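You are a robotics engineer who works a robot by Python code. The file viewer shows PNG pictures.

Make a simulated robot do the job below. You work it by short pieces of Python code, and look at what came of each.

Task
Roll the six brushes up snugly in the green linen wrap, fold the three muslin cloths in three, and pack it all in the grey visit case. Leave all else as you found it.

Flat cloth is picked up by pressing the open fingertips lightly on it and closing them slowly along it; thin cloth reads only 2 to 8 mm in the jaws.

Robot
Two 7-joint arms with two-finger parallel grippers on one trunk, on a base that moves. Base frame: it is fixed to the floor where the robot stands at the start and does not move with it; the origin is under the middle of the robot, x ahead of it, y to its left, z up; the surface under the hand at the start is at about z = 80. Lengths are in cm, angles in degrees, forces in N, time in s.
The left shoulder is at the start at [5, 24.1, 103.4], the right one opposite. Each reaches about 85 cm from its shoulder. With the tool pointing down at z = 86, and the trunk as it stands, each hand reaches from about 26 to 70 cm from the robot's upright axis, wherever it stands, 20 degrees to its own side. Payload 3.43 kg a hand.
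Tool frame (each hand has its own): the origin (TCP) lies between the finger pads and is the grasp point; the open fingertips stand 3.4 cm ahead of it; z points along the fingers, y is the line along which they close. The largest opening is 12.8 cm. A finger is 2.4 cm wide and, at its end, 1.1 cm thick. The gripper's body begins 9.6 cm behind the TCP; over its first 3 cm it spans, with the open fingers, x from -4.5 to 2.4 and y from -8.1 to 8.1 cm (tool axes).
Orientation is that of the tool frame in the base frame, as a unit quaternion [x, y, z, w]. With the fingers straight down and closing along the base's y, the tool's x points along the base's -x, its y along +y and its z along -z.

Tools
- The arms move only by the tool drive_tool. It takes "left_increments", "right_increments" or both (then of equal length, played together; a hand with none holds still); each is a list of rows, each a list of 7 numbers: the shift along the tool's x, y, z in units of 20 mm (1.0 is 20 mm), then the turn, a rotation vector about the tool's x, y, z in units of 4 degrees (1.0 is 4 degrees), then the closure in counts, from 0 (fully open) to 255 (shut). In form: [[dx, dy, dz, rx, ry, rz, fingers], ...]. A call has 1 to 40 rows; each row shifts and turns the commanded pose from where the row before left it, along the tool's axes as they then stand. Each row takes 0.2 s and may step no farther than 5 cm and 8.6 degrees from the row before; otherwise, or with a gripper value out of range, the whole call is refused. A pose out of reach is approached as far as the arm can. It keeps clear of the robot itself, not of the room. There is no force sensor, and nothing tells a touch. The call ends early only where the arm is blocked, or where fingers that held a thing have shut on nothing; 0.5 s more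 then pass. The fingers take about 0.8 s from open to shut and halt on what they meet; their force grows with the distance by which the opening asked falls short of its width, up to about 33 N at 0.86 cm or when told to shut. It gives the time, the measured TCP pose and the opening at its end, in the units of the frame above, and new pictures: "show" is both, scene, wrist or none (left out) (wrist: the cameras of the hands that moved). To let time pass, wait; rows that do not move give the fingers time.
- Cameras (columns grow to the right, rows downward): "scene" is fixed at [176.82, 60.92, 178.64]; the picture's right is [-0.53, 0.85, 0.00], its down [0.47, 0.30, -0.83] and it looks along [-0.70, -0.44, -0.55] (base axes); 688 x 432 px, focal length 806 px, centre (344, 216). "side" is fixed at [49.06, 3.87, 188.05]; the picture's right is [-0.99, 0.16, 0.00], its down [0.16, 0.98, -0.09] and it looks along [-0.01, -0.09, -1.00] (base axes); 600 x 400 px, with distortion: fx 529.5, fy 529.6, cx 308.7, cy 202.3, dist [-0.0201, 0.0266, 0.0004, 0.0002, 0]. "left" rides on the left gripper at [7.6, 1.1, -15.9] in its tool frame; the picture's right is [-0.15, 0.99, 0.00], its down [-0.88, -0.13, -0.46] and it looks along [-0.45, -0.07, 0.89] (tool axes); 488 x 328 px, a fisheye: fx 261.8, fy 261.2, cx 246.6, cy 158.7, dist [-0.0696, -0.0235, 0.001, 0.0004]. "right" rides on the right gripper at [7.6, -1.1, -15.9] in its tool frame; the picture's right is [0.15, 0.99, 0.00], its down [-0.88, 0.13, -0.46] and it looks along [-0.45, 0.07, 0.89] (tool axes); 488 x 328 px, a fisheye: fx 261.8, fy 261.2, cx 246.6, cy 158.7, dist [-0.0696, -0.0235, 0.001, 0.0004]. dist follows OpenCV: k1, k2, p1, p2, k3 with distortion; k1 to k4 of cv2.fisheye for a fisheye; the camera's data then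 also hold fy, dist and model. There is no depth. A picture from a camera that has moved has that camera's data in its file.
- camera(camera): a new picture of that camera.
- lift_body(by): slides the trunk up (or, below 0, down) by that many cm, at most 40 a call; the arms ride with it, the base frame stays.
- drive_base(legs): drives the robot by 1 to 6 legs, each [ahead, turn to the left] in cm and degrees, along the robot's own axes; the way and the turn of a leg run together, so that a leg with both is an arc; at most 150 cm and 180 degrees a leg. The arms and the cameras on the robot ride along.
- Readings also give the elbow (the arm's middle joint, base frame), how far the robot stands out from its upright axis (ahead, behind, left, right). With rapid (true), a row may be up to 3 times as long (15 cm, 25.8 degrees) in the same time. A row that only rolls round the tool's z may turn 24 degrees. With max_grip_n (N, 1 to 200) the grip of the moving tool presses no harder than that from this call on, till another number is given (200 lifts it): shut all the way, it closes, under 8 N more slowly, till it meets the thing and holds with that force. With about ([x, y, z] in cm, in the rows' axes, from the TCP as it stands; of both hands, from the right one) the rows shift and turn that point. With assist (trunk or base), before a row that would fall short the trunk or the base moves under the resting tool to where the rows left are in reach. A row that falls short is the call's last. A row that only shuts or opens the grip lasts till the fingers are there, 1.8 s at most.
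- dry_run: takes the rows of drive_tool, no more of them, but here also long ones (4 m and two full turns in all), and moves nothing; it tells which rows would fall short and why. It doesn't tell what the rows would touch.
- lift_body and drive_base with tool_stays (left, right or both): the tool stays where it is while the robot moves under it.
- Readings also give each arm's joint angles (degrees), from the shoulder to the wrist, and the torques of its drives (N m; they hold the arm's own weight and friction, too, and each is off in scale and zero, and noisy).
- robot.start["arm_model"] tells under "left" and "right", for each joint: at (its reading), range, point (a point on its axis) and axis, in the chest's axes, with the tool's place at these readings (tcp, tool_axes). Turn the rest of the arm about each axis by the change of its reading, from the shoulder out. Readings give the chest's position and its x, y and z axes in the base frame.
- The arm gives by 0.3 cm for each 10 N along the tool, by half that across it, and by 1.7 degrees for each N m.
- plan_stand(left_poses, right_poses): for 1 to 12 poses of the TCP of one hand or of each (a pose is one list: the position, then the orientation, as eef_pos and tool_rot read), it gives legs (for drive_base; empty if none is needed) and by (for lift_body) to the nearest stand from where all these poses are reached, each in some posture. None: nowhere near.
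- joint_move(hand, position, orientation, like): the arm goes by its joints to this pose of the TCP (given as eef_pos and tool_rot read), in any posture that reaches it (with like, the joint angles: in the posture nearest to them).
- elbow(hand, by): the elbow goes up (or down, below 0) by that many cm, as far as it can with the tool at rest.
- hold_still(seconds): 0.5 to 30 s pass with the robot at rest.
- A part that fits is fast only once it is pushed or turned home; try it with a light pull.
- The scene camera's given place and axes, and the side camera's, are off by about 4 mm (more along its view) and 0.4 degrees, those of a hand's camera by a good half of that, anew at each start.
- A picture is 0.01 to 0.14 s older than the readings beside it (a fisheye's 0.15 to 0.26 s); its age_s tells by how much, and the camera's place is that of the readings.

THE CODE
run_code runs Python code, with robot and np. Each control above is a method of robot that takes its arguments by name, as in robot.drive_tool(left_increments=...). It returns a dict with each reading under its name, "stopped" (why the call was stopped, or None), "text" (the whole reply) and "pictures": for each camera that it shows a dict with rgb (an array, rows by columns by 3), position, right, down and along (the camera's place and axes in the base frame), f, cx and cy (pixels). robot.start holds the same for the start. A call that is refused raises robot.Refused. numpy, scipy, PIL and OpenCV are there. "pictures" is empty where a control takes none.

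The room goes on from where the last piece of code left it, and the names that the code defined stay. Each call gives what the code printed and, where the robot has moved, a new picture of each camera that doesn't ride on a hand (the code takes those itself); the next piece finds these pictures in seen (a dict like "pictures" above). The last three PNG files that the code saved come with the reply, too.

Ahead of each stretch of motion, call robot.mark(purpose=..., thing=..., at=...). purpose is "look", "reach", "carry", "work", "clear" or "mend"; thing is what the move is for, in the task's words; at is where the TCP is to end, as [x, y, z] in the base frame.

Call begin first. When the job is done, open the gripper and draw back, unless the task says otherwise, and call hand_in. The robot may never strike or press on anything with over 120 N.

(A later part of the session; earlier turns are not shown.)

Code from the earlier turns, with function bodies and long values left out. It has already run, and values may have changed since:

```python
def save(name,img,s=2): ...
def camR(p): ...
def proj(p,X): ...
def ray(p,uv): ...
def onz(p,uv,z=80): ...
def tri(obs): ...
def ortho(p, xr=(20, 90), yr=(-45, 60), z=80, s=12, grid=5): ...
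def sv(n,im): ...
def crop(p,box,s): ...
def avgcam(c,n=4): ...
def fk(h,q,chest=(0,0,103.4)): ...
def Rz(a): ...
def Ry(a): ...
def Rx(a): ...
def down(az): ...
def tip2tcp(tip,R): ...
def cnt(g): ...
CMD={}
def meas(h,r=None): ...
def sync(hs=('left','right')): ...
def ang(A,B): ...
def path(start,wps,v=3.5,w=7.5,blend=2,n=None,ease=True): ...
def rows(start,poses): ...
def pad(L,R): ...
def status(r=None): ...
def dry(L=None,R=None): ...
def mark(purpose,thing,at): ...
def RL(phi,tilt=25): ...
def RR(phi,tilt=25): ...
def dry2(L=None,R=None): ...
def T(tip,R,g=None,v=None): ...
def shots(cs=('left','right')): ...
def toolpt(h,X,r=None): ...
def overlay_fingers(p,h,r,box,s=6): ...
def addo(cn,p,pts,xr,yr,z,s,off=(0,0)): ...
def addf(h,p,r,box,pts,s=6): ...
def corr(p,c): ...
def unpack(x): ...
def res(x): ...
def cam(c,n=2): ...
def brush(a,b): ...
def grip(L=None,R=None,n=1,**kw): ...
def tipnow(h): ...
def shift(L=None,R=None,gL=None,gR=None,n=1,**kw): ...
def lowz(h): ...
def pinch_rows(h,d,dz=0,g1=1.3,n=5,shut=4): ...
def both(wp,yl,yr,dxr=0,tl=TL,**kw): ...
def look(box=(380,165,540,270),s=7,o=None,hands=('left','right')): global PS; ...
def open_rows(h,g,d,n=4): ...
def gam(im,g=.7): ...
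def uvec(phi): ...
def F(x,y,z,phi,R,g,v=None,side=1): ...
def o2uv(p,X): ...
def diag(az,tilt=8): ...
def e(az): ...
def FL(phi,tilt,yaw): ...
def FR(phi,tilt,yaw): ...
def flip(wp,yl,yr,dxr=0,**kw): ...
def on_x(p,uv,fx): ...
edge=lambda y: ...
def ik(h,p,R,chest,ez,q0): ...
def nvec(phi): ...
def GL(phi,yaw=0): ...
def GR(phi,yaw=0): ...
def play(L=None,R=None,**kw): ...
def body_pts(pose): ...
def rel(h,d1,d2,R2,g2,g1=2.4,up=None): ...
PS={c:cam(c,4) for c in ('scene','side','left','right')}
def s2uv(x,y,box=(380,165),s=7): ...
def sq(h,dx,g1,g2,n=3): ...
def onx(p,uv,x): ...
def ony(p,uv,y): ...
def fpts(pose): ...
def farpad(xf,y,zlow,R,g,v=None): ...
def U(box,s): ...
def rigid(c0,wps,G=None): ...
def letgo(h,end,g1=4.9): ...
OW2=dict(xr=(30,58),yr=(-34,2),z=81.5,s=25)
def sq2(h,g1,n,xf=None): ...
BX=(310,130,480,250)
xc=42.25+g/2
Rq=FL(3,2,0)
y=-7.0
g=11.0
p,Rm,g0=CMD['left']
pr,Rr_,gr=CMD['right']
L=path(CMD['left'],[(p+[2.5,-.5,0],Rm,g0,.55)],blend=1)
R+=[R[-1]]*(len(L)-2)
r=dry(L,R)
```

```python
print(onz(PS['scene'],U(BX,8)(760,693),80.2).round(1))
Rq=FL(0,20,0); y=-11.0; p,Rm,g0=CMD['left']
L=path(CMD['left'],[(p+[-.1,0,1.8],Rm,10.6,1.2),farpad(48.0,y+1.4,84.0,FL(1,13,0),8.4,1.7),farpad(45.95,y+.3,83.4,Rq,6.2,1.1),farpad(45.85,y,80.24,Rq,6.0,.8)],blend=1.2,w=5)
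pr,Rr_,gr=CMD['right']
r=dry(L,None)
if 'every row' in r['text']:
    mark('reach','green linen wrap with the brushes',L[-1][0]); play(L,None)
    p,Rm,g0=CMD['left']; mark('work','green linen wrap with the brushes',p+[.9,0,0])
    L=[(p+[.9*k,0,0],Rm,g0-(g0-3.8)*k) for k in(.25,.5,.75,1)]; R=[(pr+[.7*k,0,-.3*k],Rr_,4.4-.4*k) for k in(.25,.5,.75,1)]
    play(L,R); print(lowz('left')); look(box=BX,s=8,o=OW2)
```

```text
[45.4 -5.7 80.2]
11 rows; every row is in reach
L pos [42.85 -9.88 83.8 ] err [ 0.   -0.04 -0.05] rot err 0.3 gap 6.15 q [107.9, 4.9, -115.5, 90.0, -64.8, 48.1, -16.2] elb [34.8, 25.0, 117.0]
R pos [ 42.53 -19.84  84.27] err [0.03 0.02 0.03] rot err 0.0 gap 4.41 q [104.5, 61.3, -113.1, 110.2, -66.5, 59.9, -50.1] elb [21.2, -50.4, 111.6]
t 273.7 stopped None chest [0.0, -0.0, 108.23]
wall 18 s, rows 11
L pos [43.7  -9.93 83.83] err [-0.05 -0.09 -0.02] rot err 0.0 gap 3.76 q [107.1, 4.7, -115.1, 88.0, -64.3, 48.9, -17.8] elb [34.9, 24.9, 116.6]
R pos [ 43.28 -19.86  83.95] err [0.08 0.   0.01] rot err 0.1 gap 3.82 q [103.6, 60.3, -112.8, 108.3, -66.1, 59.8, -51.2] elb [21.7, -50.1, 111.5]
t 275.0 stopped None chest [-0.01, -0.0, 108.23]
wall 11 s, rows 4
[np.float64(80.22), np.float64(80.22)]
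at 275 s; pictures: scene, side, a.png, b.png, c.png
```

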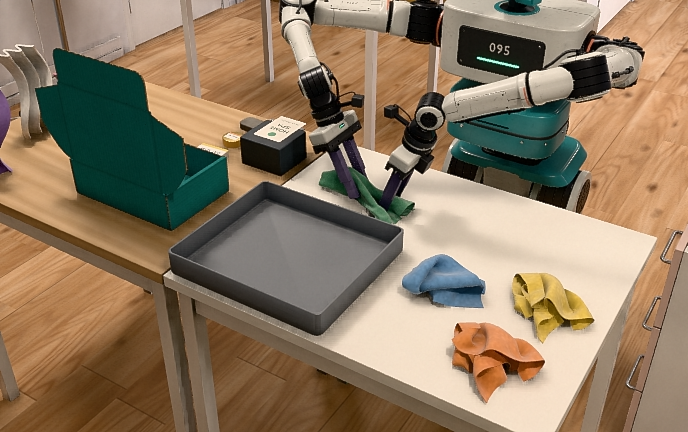

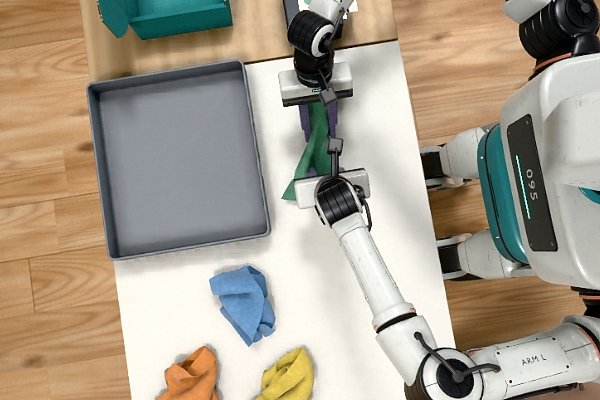

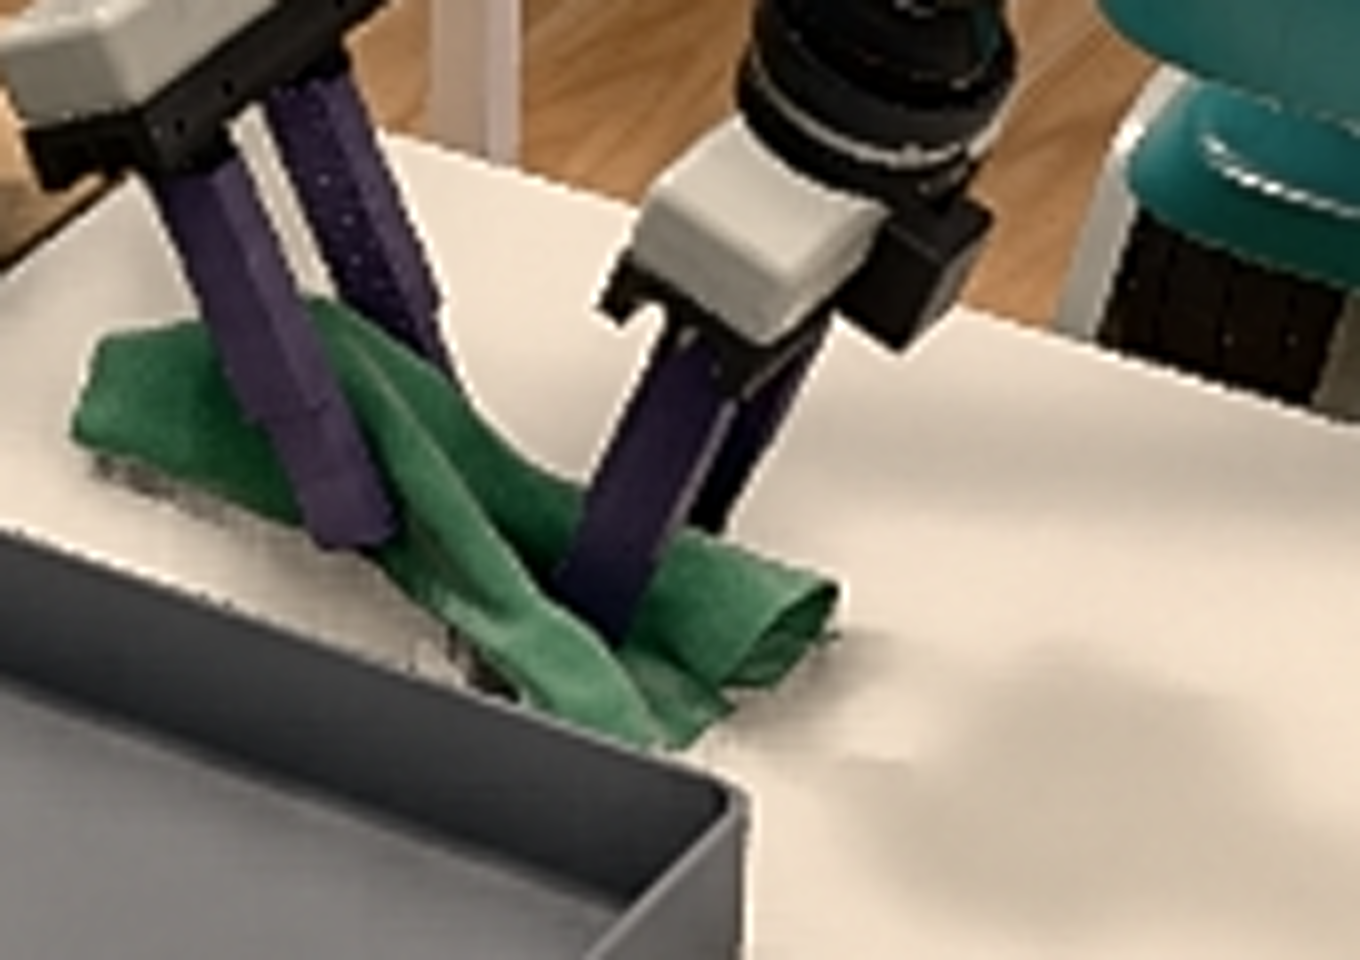

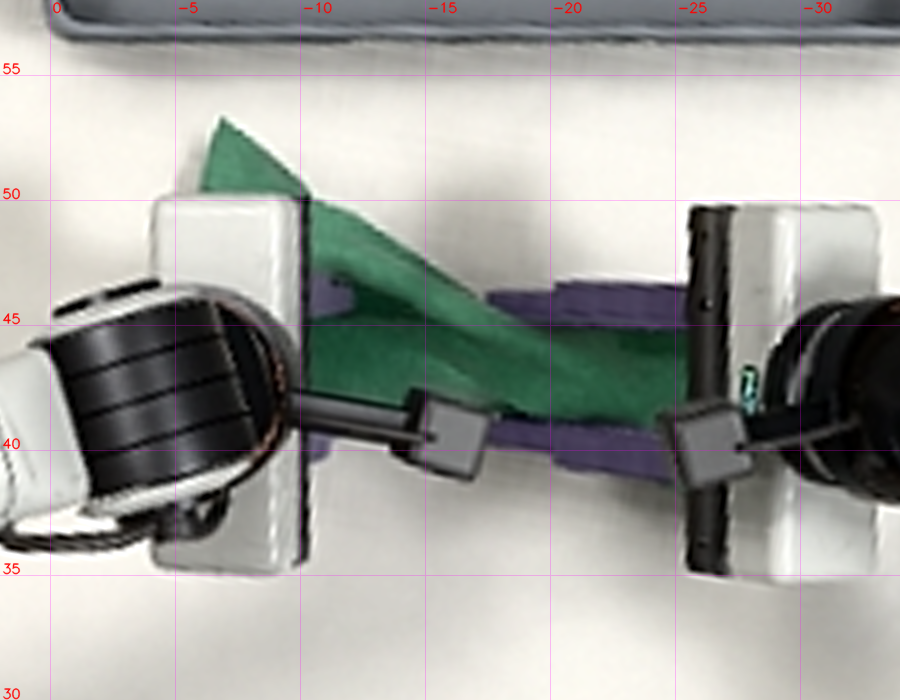

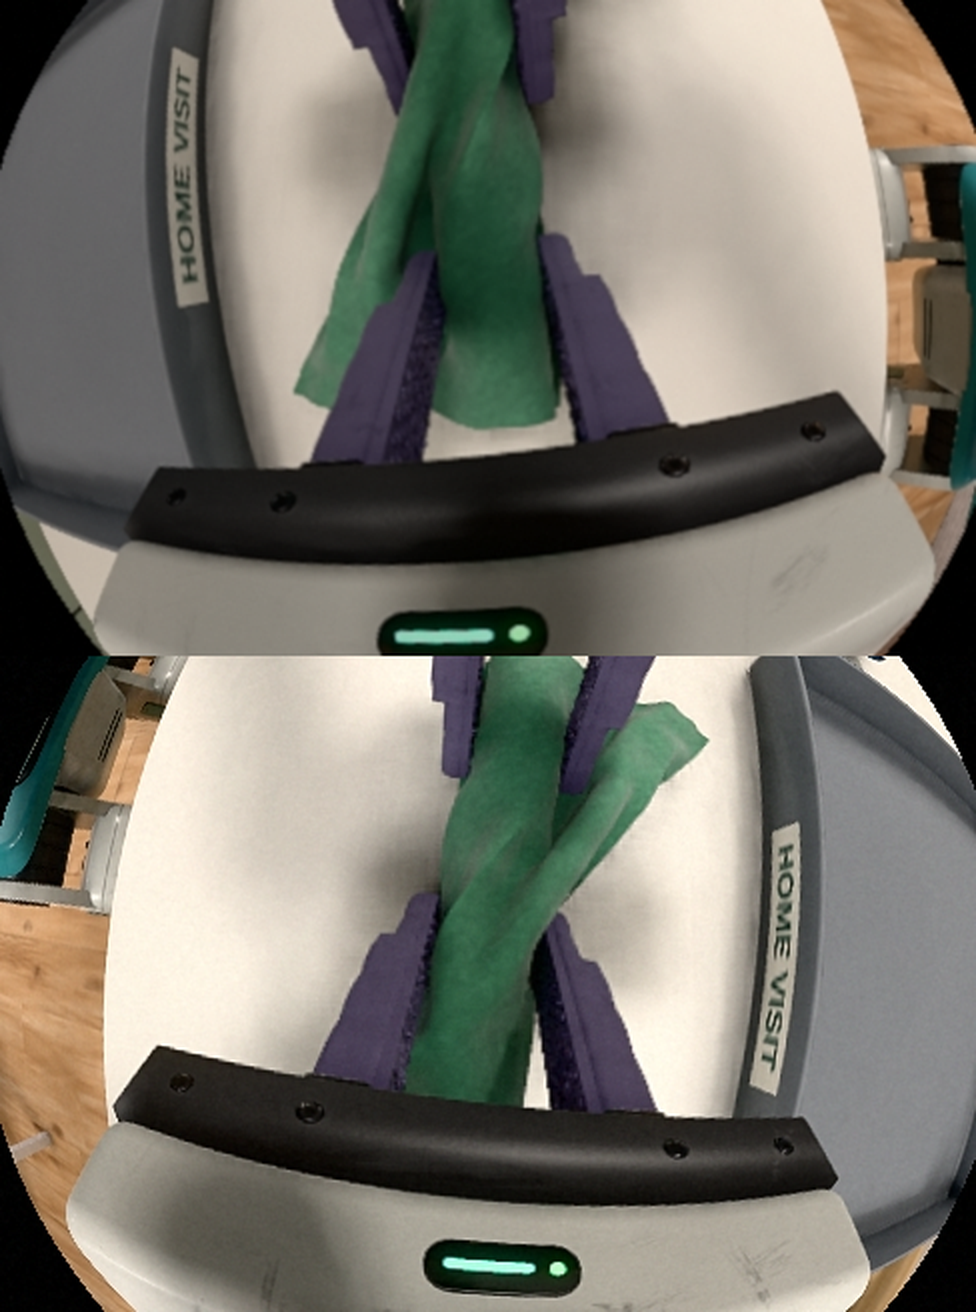

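```python
p,Rm,g0=CMD['right']; pl,Rl_,gl=CMD['left']
R=[(p,Rm,5.8)]
R+=path(R[-1],[(p+[.4,-1.2,3.0],Rm,7.4,1.4),farpad(47.4,-23,85.8,FR(2,17,0),9.4),farpad(47.0,-28.2,85.4,FR(3,8,0),11)],v=1.8,blend=1.5,w=6)
L=[(pl,Rl_,3.5)]*len(R)
r=dry(L,R)
if 'every row' in r['text']:
    mark('reach','green linen wrap (tail corner)',R[-1][0]); play(L,R); look(box=BX,s=8,o=OW2)
```

```text
10 rows; every row is in reach
L pos [43.78 -9.86 83.88] err [ 0.03 -0.02  0.03] rot err 0.1 gap 3.53 q [107.1, 4.9, -115.1, 88.0, -64.3, 48.9, -17.9] elb [34.9, 24.9, 116.6]
R pos [ 41.73 -28.63  89.24] err [ 0.05  0.04 -0.03] rot err 0.1 gap 10.84 q [115.8, 62.6, -114.1, 108.3, -71.3, 82.5, -47.7] elb [19.6, -50.8, 114.5]
t 277.7 stopped None chest [-0.01, 0.01, 108.29]
wall 24 s, rows 10
at 278 s; pictures: scene, side, a.png, b.png, c.png
```

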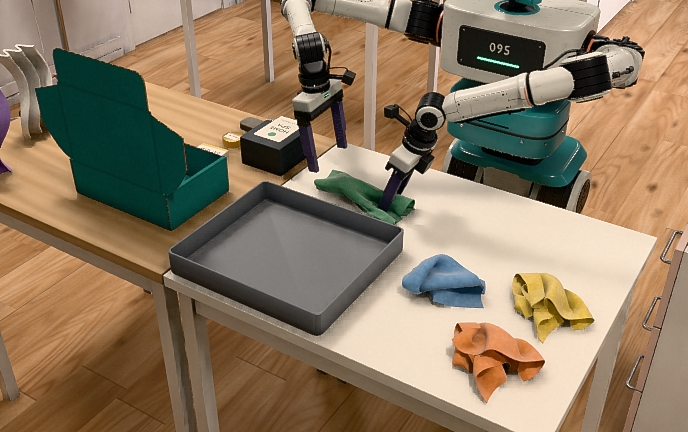

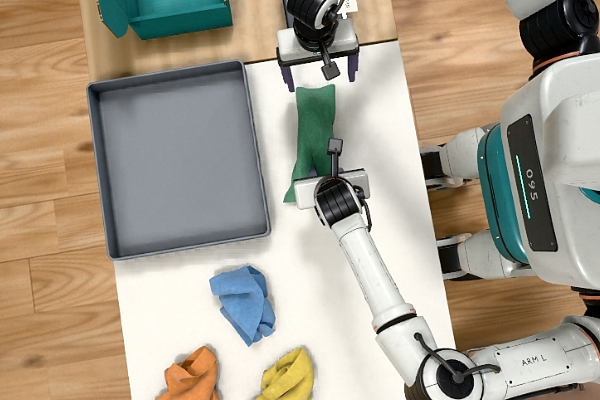

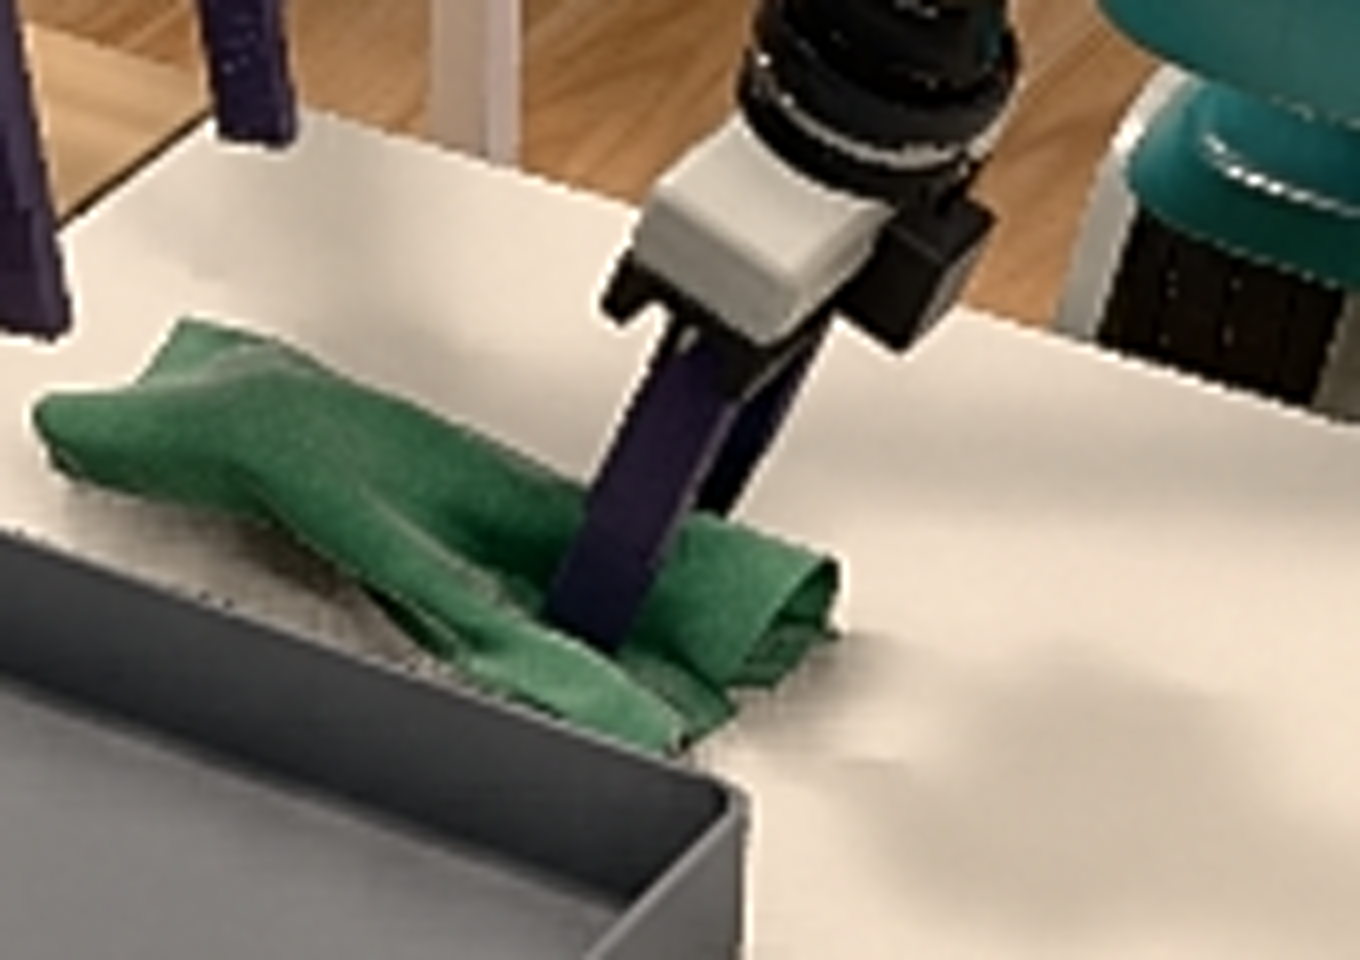

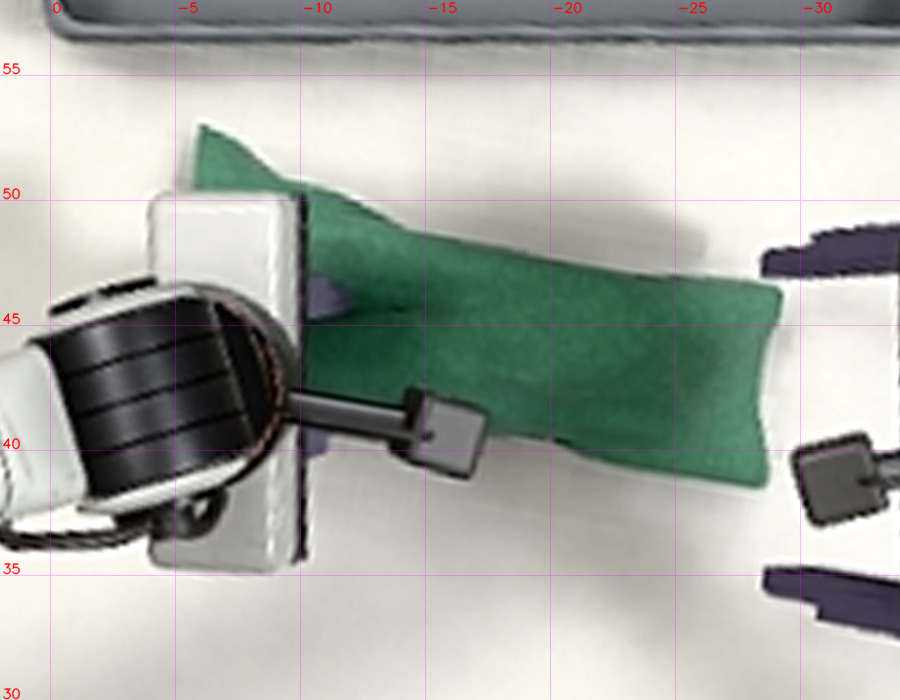

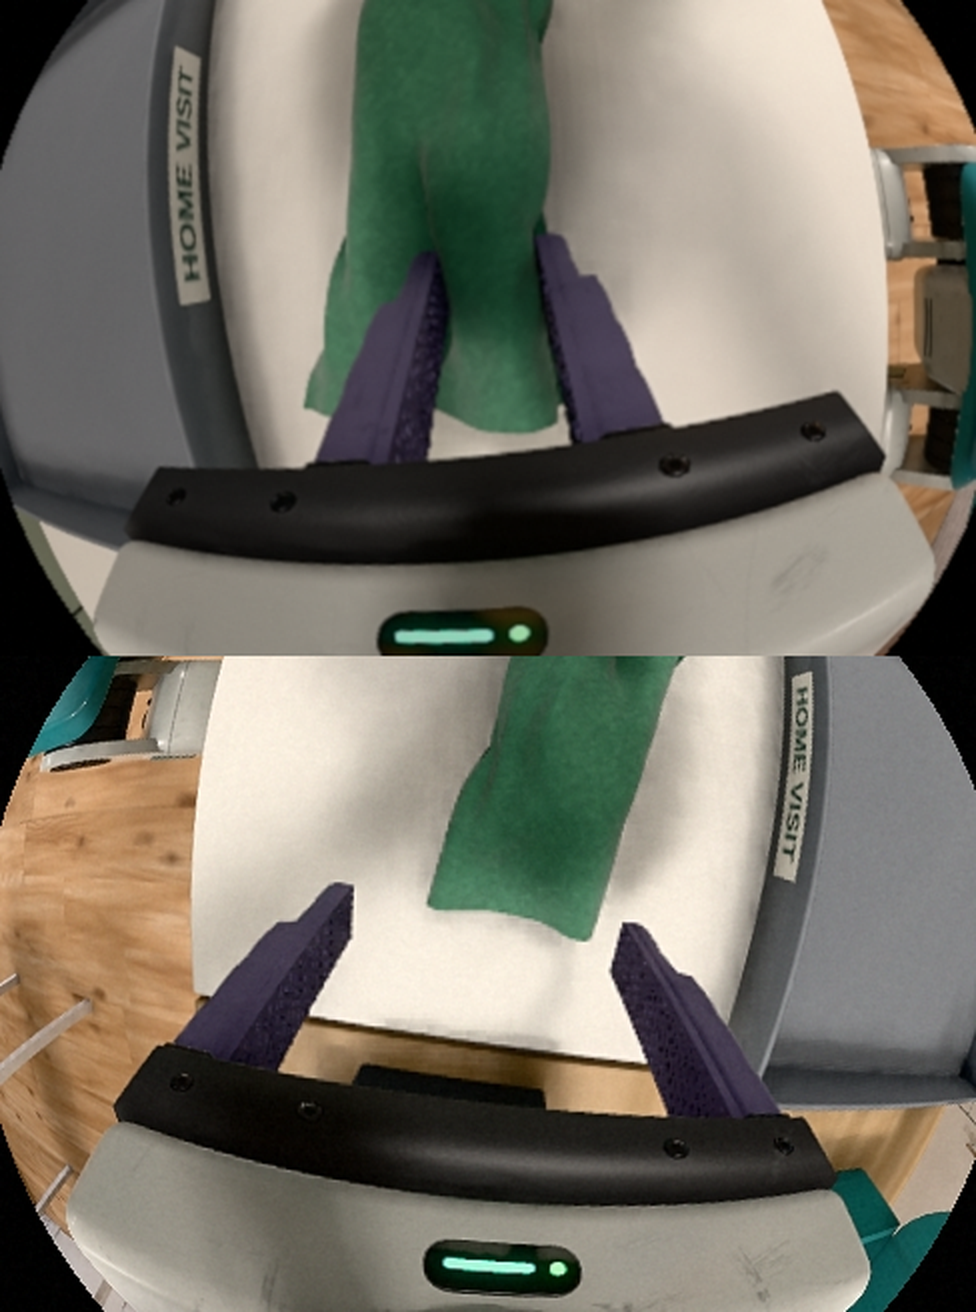

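```python
R=path(CMD['right'],[T((44.5,-31.0,86),FR(0,32,0),7),T((45.5,-32.0,84.6),FR(0,54,0),5.0)],v=2,w=7)
r=dry(None,R); print(body_pts(R[-1]).round(1))
if 'every row' in r['text']:
    mark('reach','green linen wrap (tail corner)',R[-1][0]); play(None,R); look(box=BX,s=8,o=OW2)
    sv('a.png',gam(crop(cam('right',4),(170,70,310,170),10),.55))
```

```text
9 rows; every row is in reach
[[ 37.4 -45.2  88.6]
 [ 37.4 -47.6  90.4]
 [ 53.6 -45.2  88.6]
 [ 53.6 -47.6  90.4]
 [ 37.4 -41.1  94.2]
 [ 37.4 -43.5  95.9]
 [ 53.6 -41.1  94.2]
 [ 53.6 -43.5  95.9]]
L pos [43.79 -9.86 83.88] err [ 0.04 -0.02  0.03] rot err 0.1 gap 3.51 q [107.0, 4.8, -115.2, 87.9, -64.4, 48.8, -17.9] elb [34.9, 24.9, 116.6]
R pos [ 45.55 -34.7   86.64] err [0.05 0.05 0.04] rot err 0.2 gap 5.12 q [93.7, 71.6, -110.2, 74.8, -28.8, 79.1, -101.7] elb [16.6, -52.9, 108.4]
t 280.1 stopped None chest [-0.02, 0.01, 108.37]
wall 20 s, rows 9
at 280 s; pictures: scene, side, b.png, c.png, a.png
```

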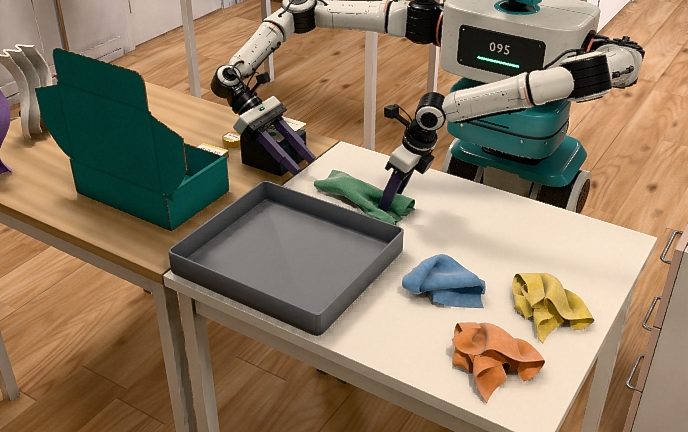

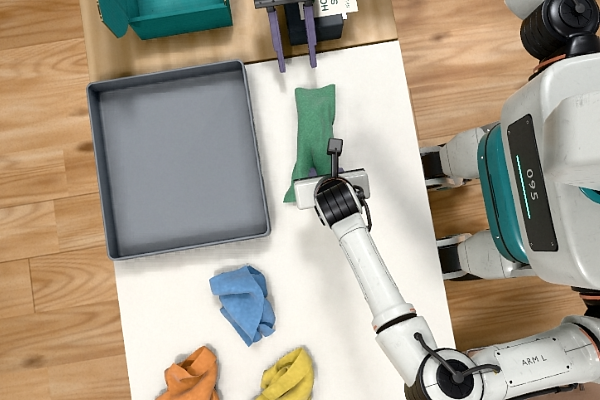

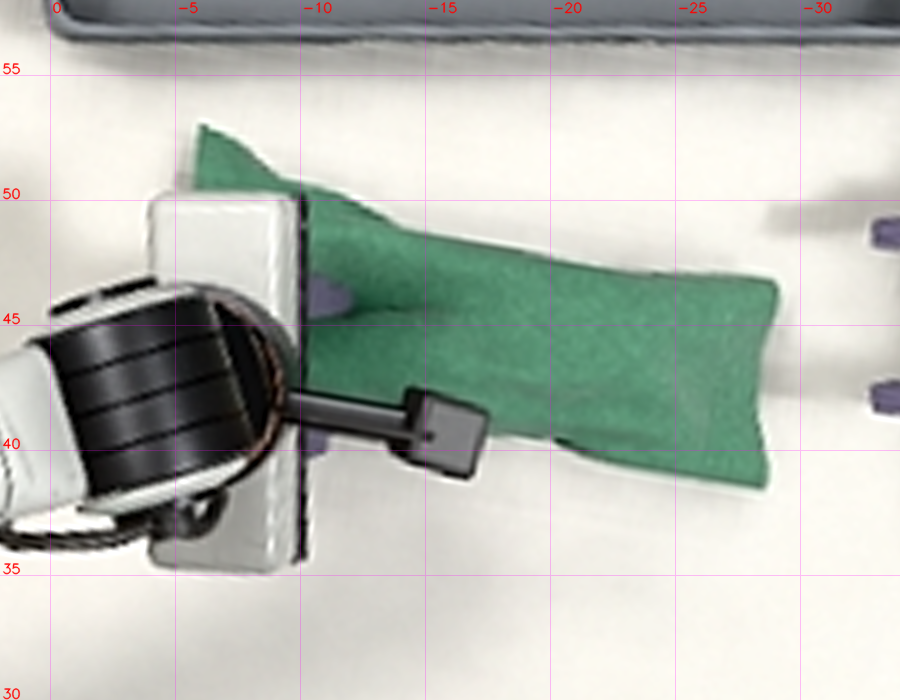

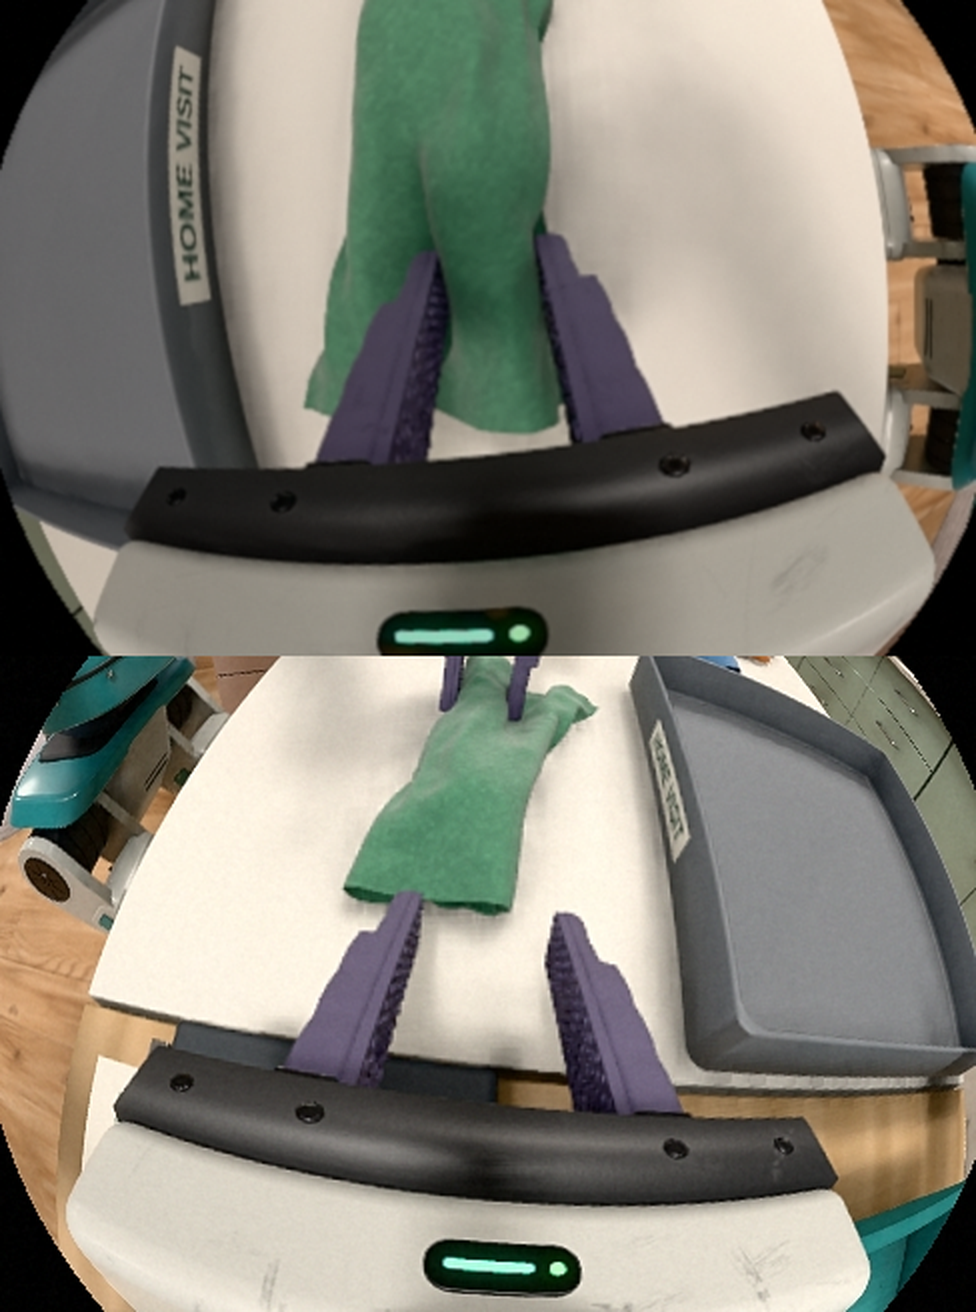

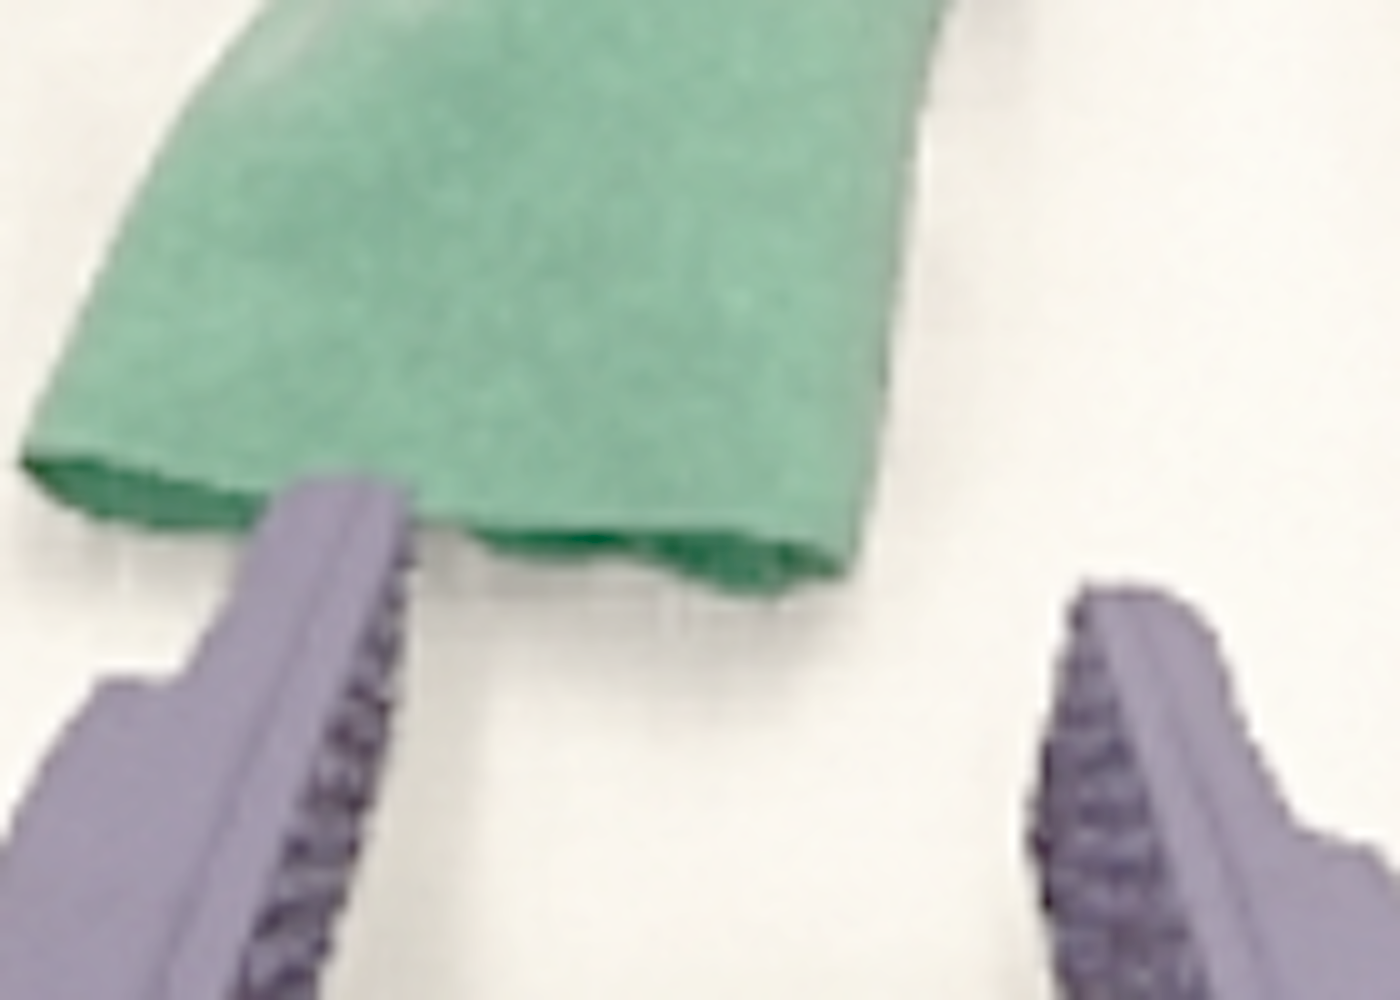

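```python
Rq=FR(3,2,0); y=-26.5; g=12.2
R=path(CMD['right'],[T((44,-30.0,86.2),FR(1,38,0),8),farpad(45.6,y-.6,84.0,Rq,g,1.6),farpad(45.45,y,79.92,Rq,g,.9)],v=1.8,blend=1.2,w=7)
R+=[R[-1]]
R+=path(R[-1],[farpad(51.0,y+.6,79.92,Rq,g,.7)],blend=1)
r=dry(None,R); print([round(body_pts(k)[:,2].min(),1) for k in R[:6]])
if 'every row' in r['text']:
    mark('work','green linen wrap (tail corner)',R[-1][0]); play(None,R); print(lowz('right')); look(box=BX,s=8,o=OW2)
```

```text
24 rows; every row is in reach
[np.float64(89.5), np.float64(91.5), np.float64(93.3), np.float64(94.3), np.float64(95.0), np.float64(95.7)]
STOPPED time_s: 283.3
left_eef_pos: [43.75, -9.85, 83.83]
left_tool_rot: [-0.696, 0.697, -0.123, -0.123]
left_finger_gap: 3.46
left_joint angles: [107.1, 4.9, -115.0, 87.9, -64.2, 49.0, -17.9]
left_joint torques: [13.81, 2.02, 6.05, -1.25, 0.03, -0.24, -0.03]
left_elbow: [34.9, 24.9, 116.5]
right_eef_pos: [39.85, -26.68, 85.27]
right_tool_rot: [0.708, 0.706, 0.005, -0.018]
right_finger_gap: 12.24
right_joint angles: [114.2, 59.6, -117.9, 116.6, -80.1, 77.9, -36.9]
right_joint torques: [9.37, -2.4, 6.05, -1.62, 0.27, 0.18, -0.08]
right_elbow: [21.1, -49.9, 114.4]
right joints allow a turn about the tool's z of: [210.0, -130.0]
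trunk travel left (down, up): [-25.4, 14.7]
robot x, y, heading: [-0.2, -0.03, 0.1]
stands out: [50.0, 28.0, 31.0, 57.0]
chest position: [-0.02, 0.02, 108.19]
chest axes: [[1.0, 0.0, 0.0002], [0.0, 1.0, -0.0002], [-0.0002, 0.0002, 1.0]]
stopped in row 14 (left hand): the held thing left the tool; the commanded pose is now the measured one
L pos [43.75 -9.85 83.83] err [ 0.   -0.01 -0.02] rot err 0.1 gap 3.46 q [107.1, 4.9, -115.0, 87.9, -64.2, 49.0, -17.9] elb [34.9, 24.9, 116.5]
R pos [ 39.85 -26.68  85.27] err [-5.23 -0.66  1.54] rot err 2.0 gap 12.24 q [114.2, 59.6, -117.9, 116.6, -80.1, 77.9, -36.9] elb [21.1, -49.9, 114.4]
t 283.3 stopped stopped in row 14 (left hand): the held thing left the tool; the commanded pose is now the measured one chest [-0.02, 0.02, 108.19]
wall 30 s, rows 24
[np.float64(81.7), np.float64(81.95)]
at 283 s; pictures: scene, side, a.png, b.png, c.png
```

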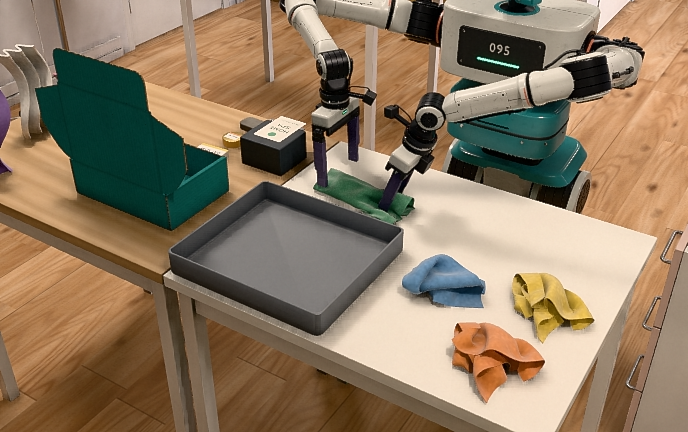

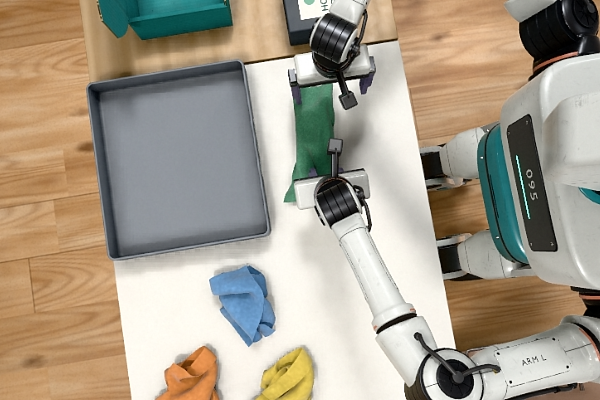

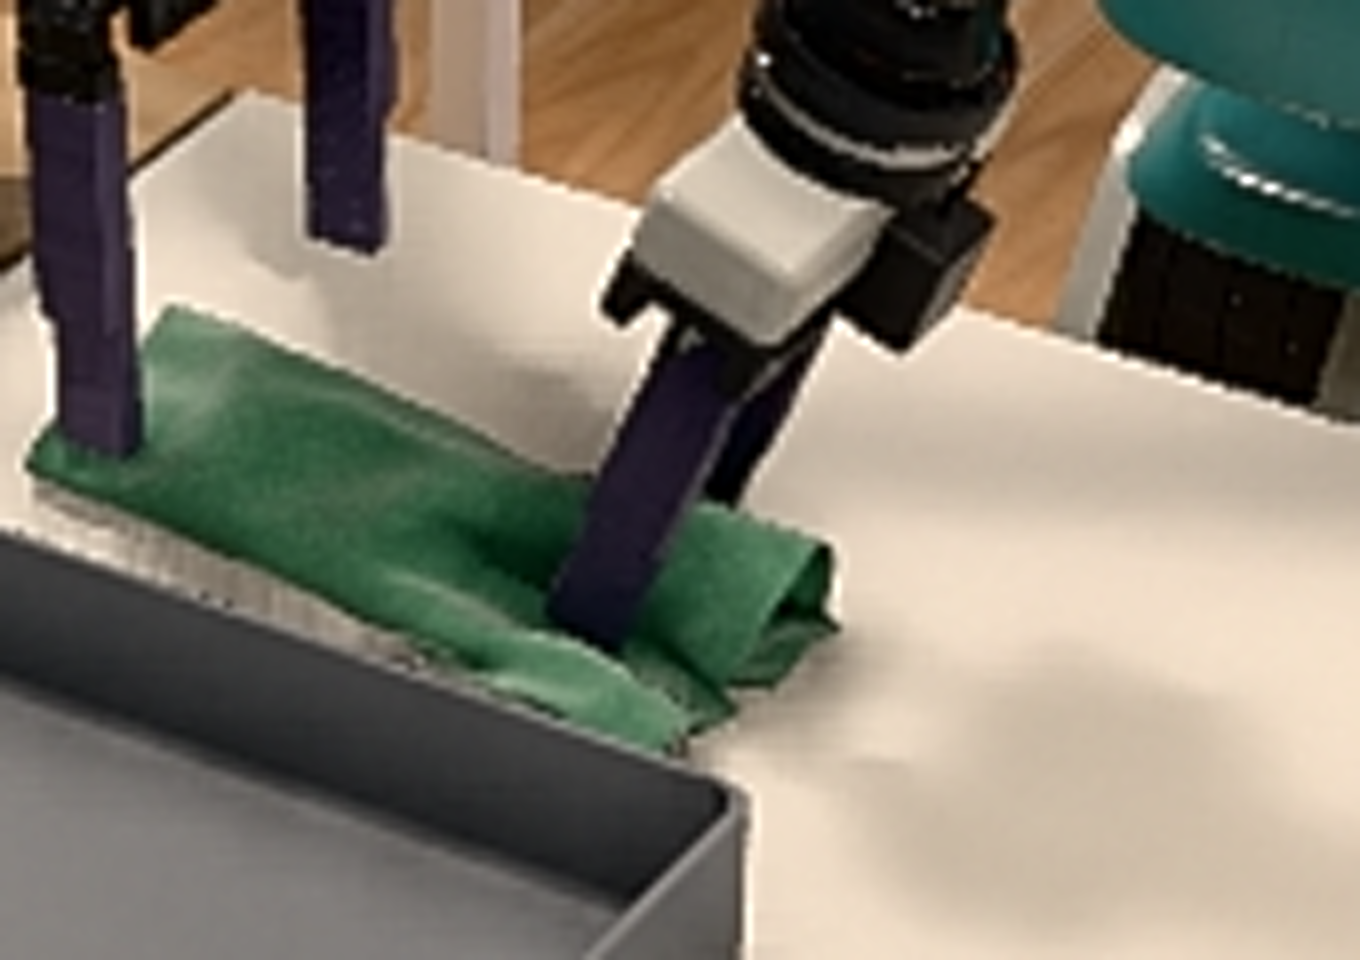

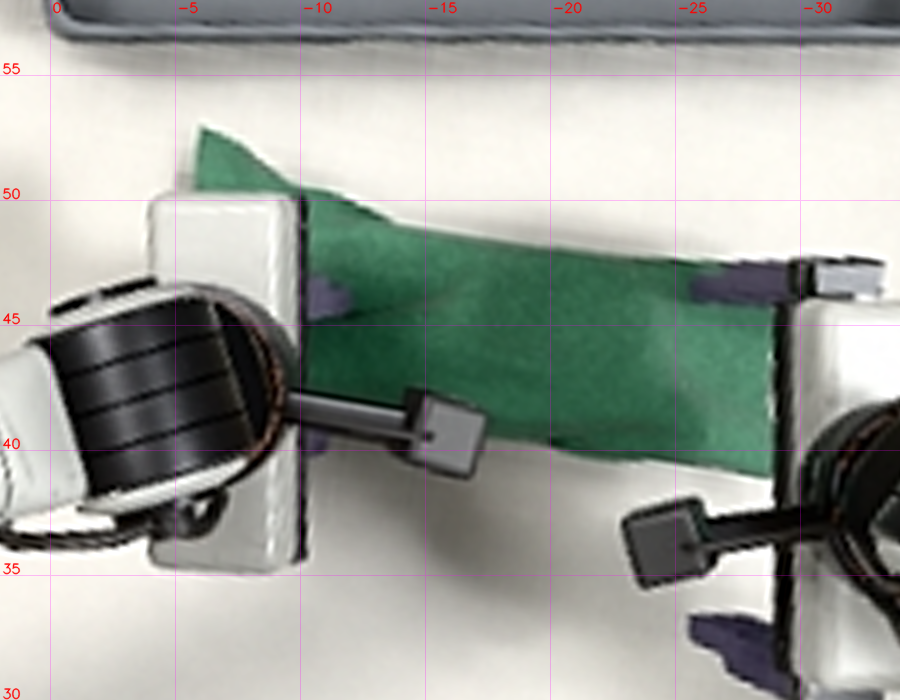

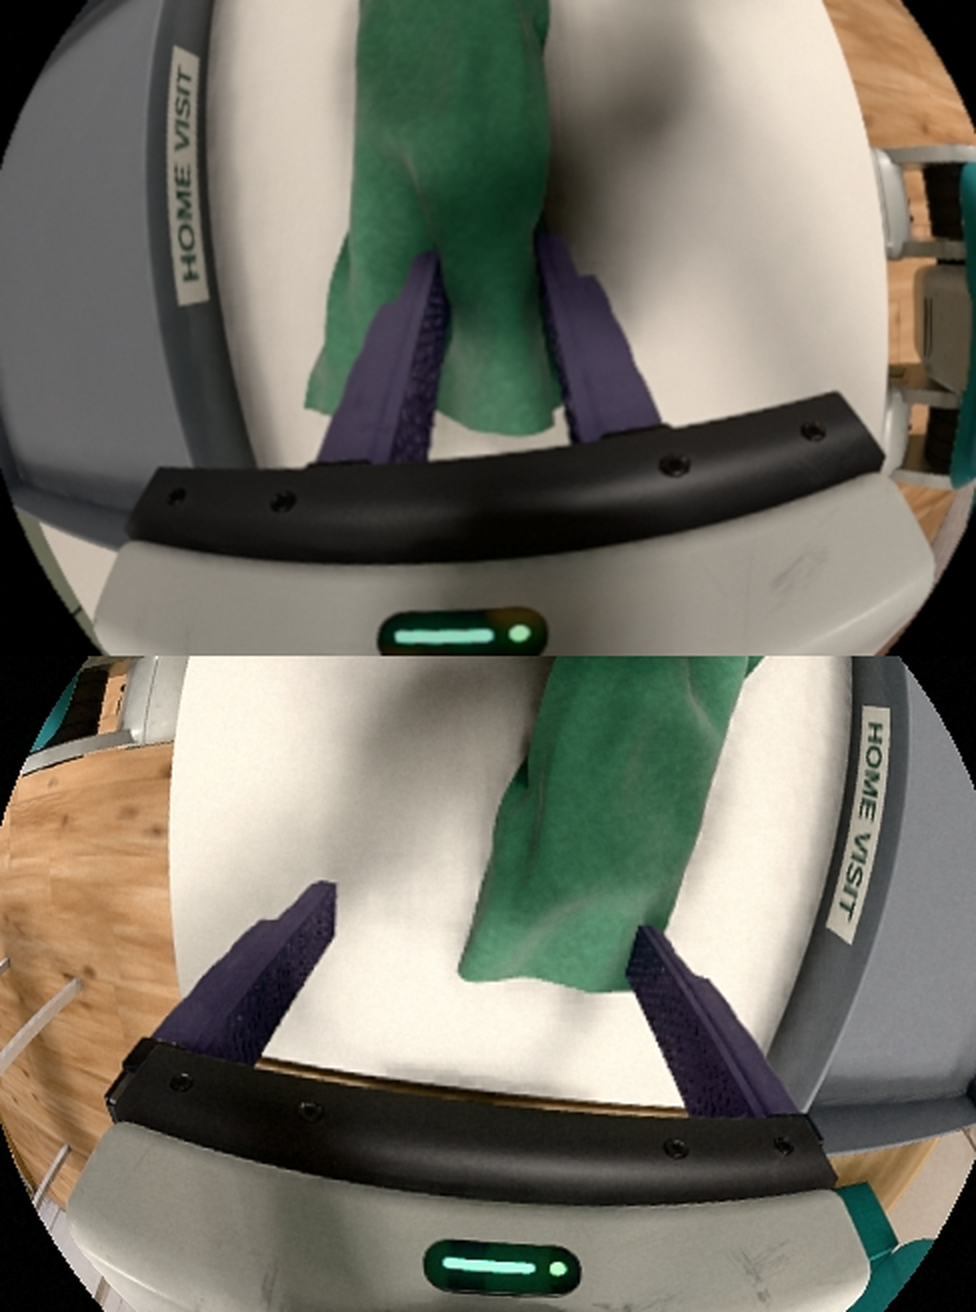

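```python
sync()
Rq=FR(0,16,0); y=-22.0; p,Rm,g0=CMD['right']
R=path(CMD['right'],[(p+[.3,.3,2.2],Rm,11.5,1.2),farpad(48.25,y-.4,83.6,Rq,9.4,1.5),farpad(48.25,y,80.22,Rq,9.4,1.1)],blend=1.2,w=6)
pe=R[-1][0]; gs=np.linspace(9.4,3.6,7)[1:]
R2=[(pe+[.2*(i+1)/6,0,0],Rq,g) for i,g in enumerate(gs)]
r=dry(None,R+R2)
if 'every row' in r['text']:
    mark('mend','green linen wrap with the brushes',R2[-1][0]); play(None,R+R2)
    CMD['left']=(CMD['left'][0],CMD['left'][1],3.5)
    grip(L=2.2,R=2.2,max_grip_n=12); r=robot.hold_still(seconds=1.0); print(r['left_finger_gap'],r['right_finger_gap'])
    look(box=BX,s=8,o=OW2)
```

```text
16 rows; every row is in reach
L pos [43.67 -9.86 83.81] err [-0.08 -0.01 -0.02] rot err 0.2 gap 3.42 q [107.1, 4.8, -115.0, 88.0, -64.2, 49.1, -18.0] elb [34.9, 24.9, 116.5]
R pos [ 43.85 -23.02  83.75] err [ 0.1  -0.08 -0.07] rot err 1.0 gap 3.97 q [106.8, 58.1, -114.6, 107.2, -72.2, 66.8, -46.4] elb [22.4, -49.5, 112.6]
t 288.6 stopped None chest [0.0, -0.0, 108.22]
wall 60 s, rows 16
L pos [43.63 -9.81 83.79] err [-0.12  0.04 -0.04] rot err 0.3 gap 2.65 q [107.0, 5.1, -115.0, 88.2, -64.3, 48.9, -17.9] elb [34.9, 25.0, 116.5]
R pos [ 43.83 -23.    83.76] err [ 0.08 -0.06 -0.06] rot err 0.8 gap 3.93 q [106.8, 58.1, -114.5, 107.2, -72.2, 66.8, -46.5] elb [22.4, -49.5, 112.6]
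t 290.1 stopped None chest [-0.01, -0.0, 108.23]
wall 29 s, rows 1
2.65 3.93
at 292 s; pictures: scene, side, a.png, b.png, c.png
```

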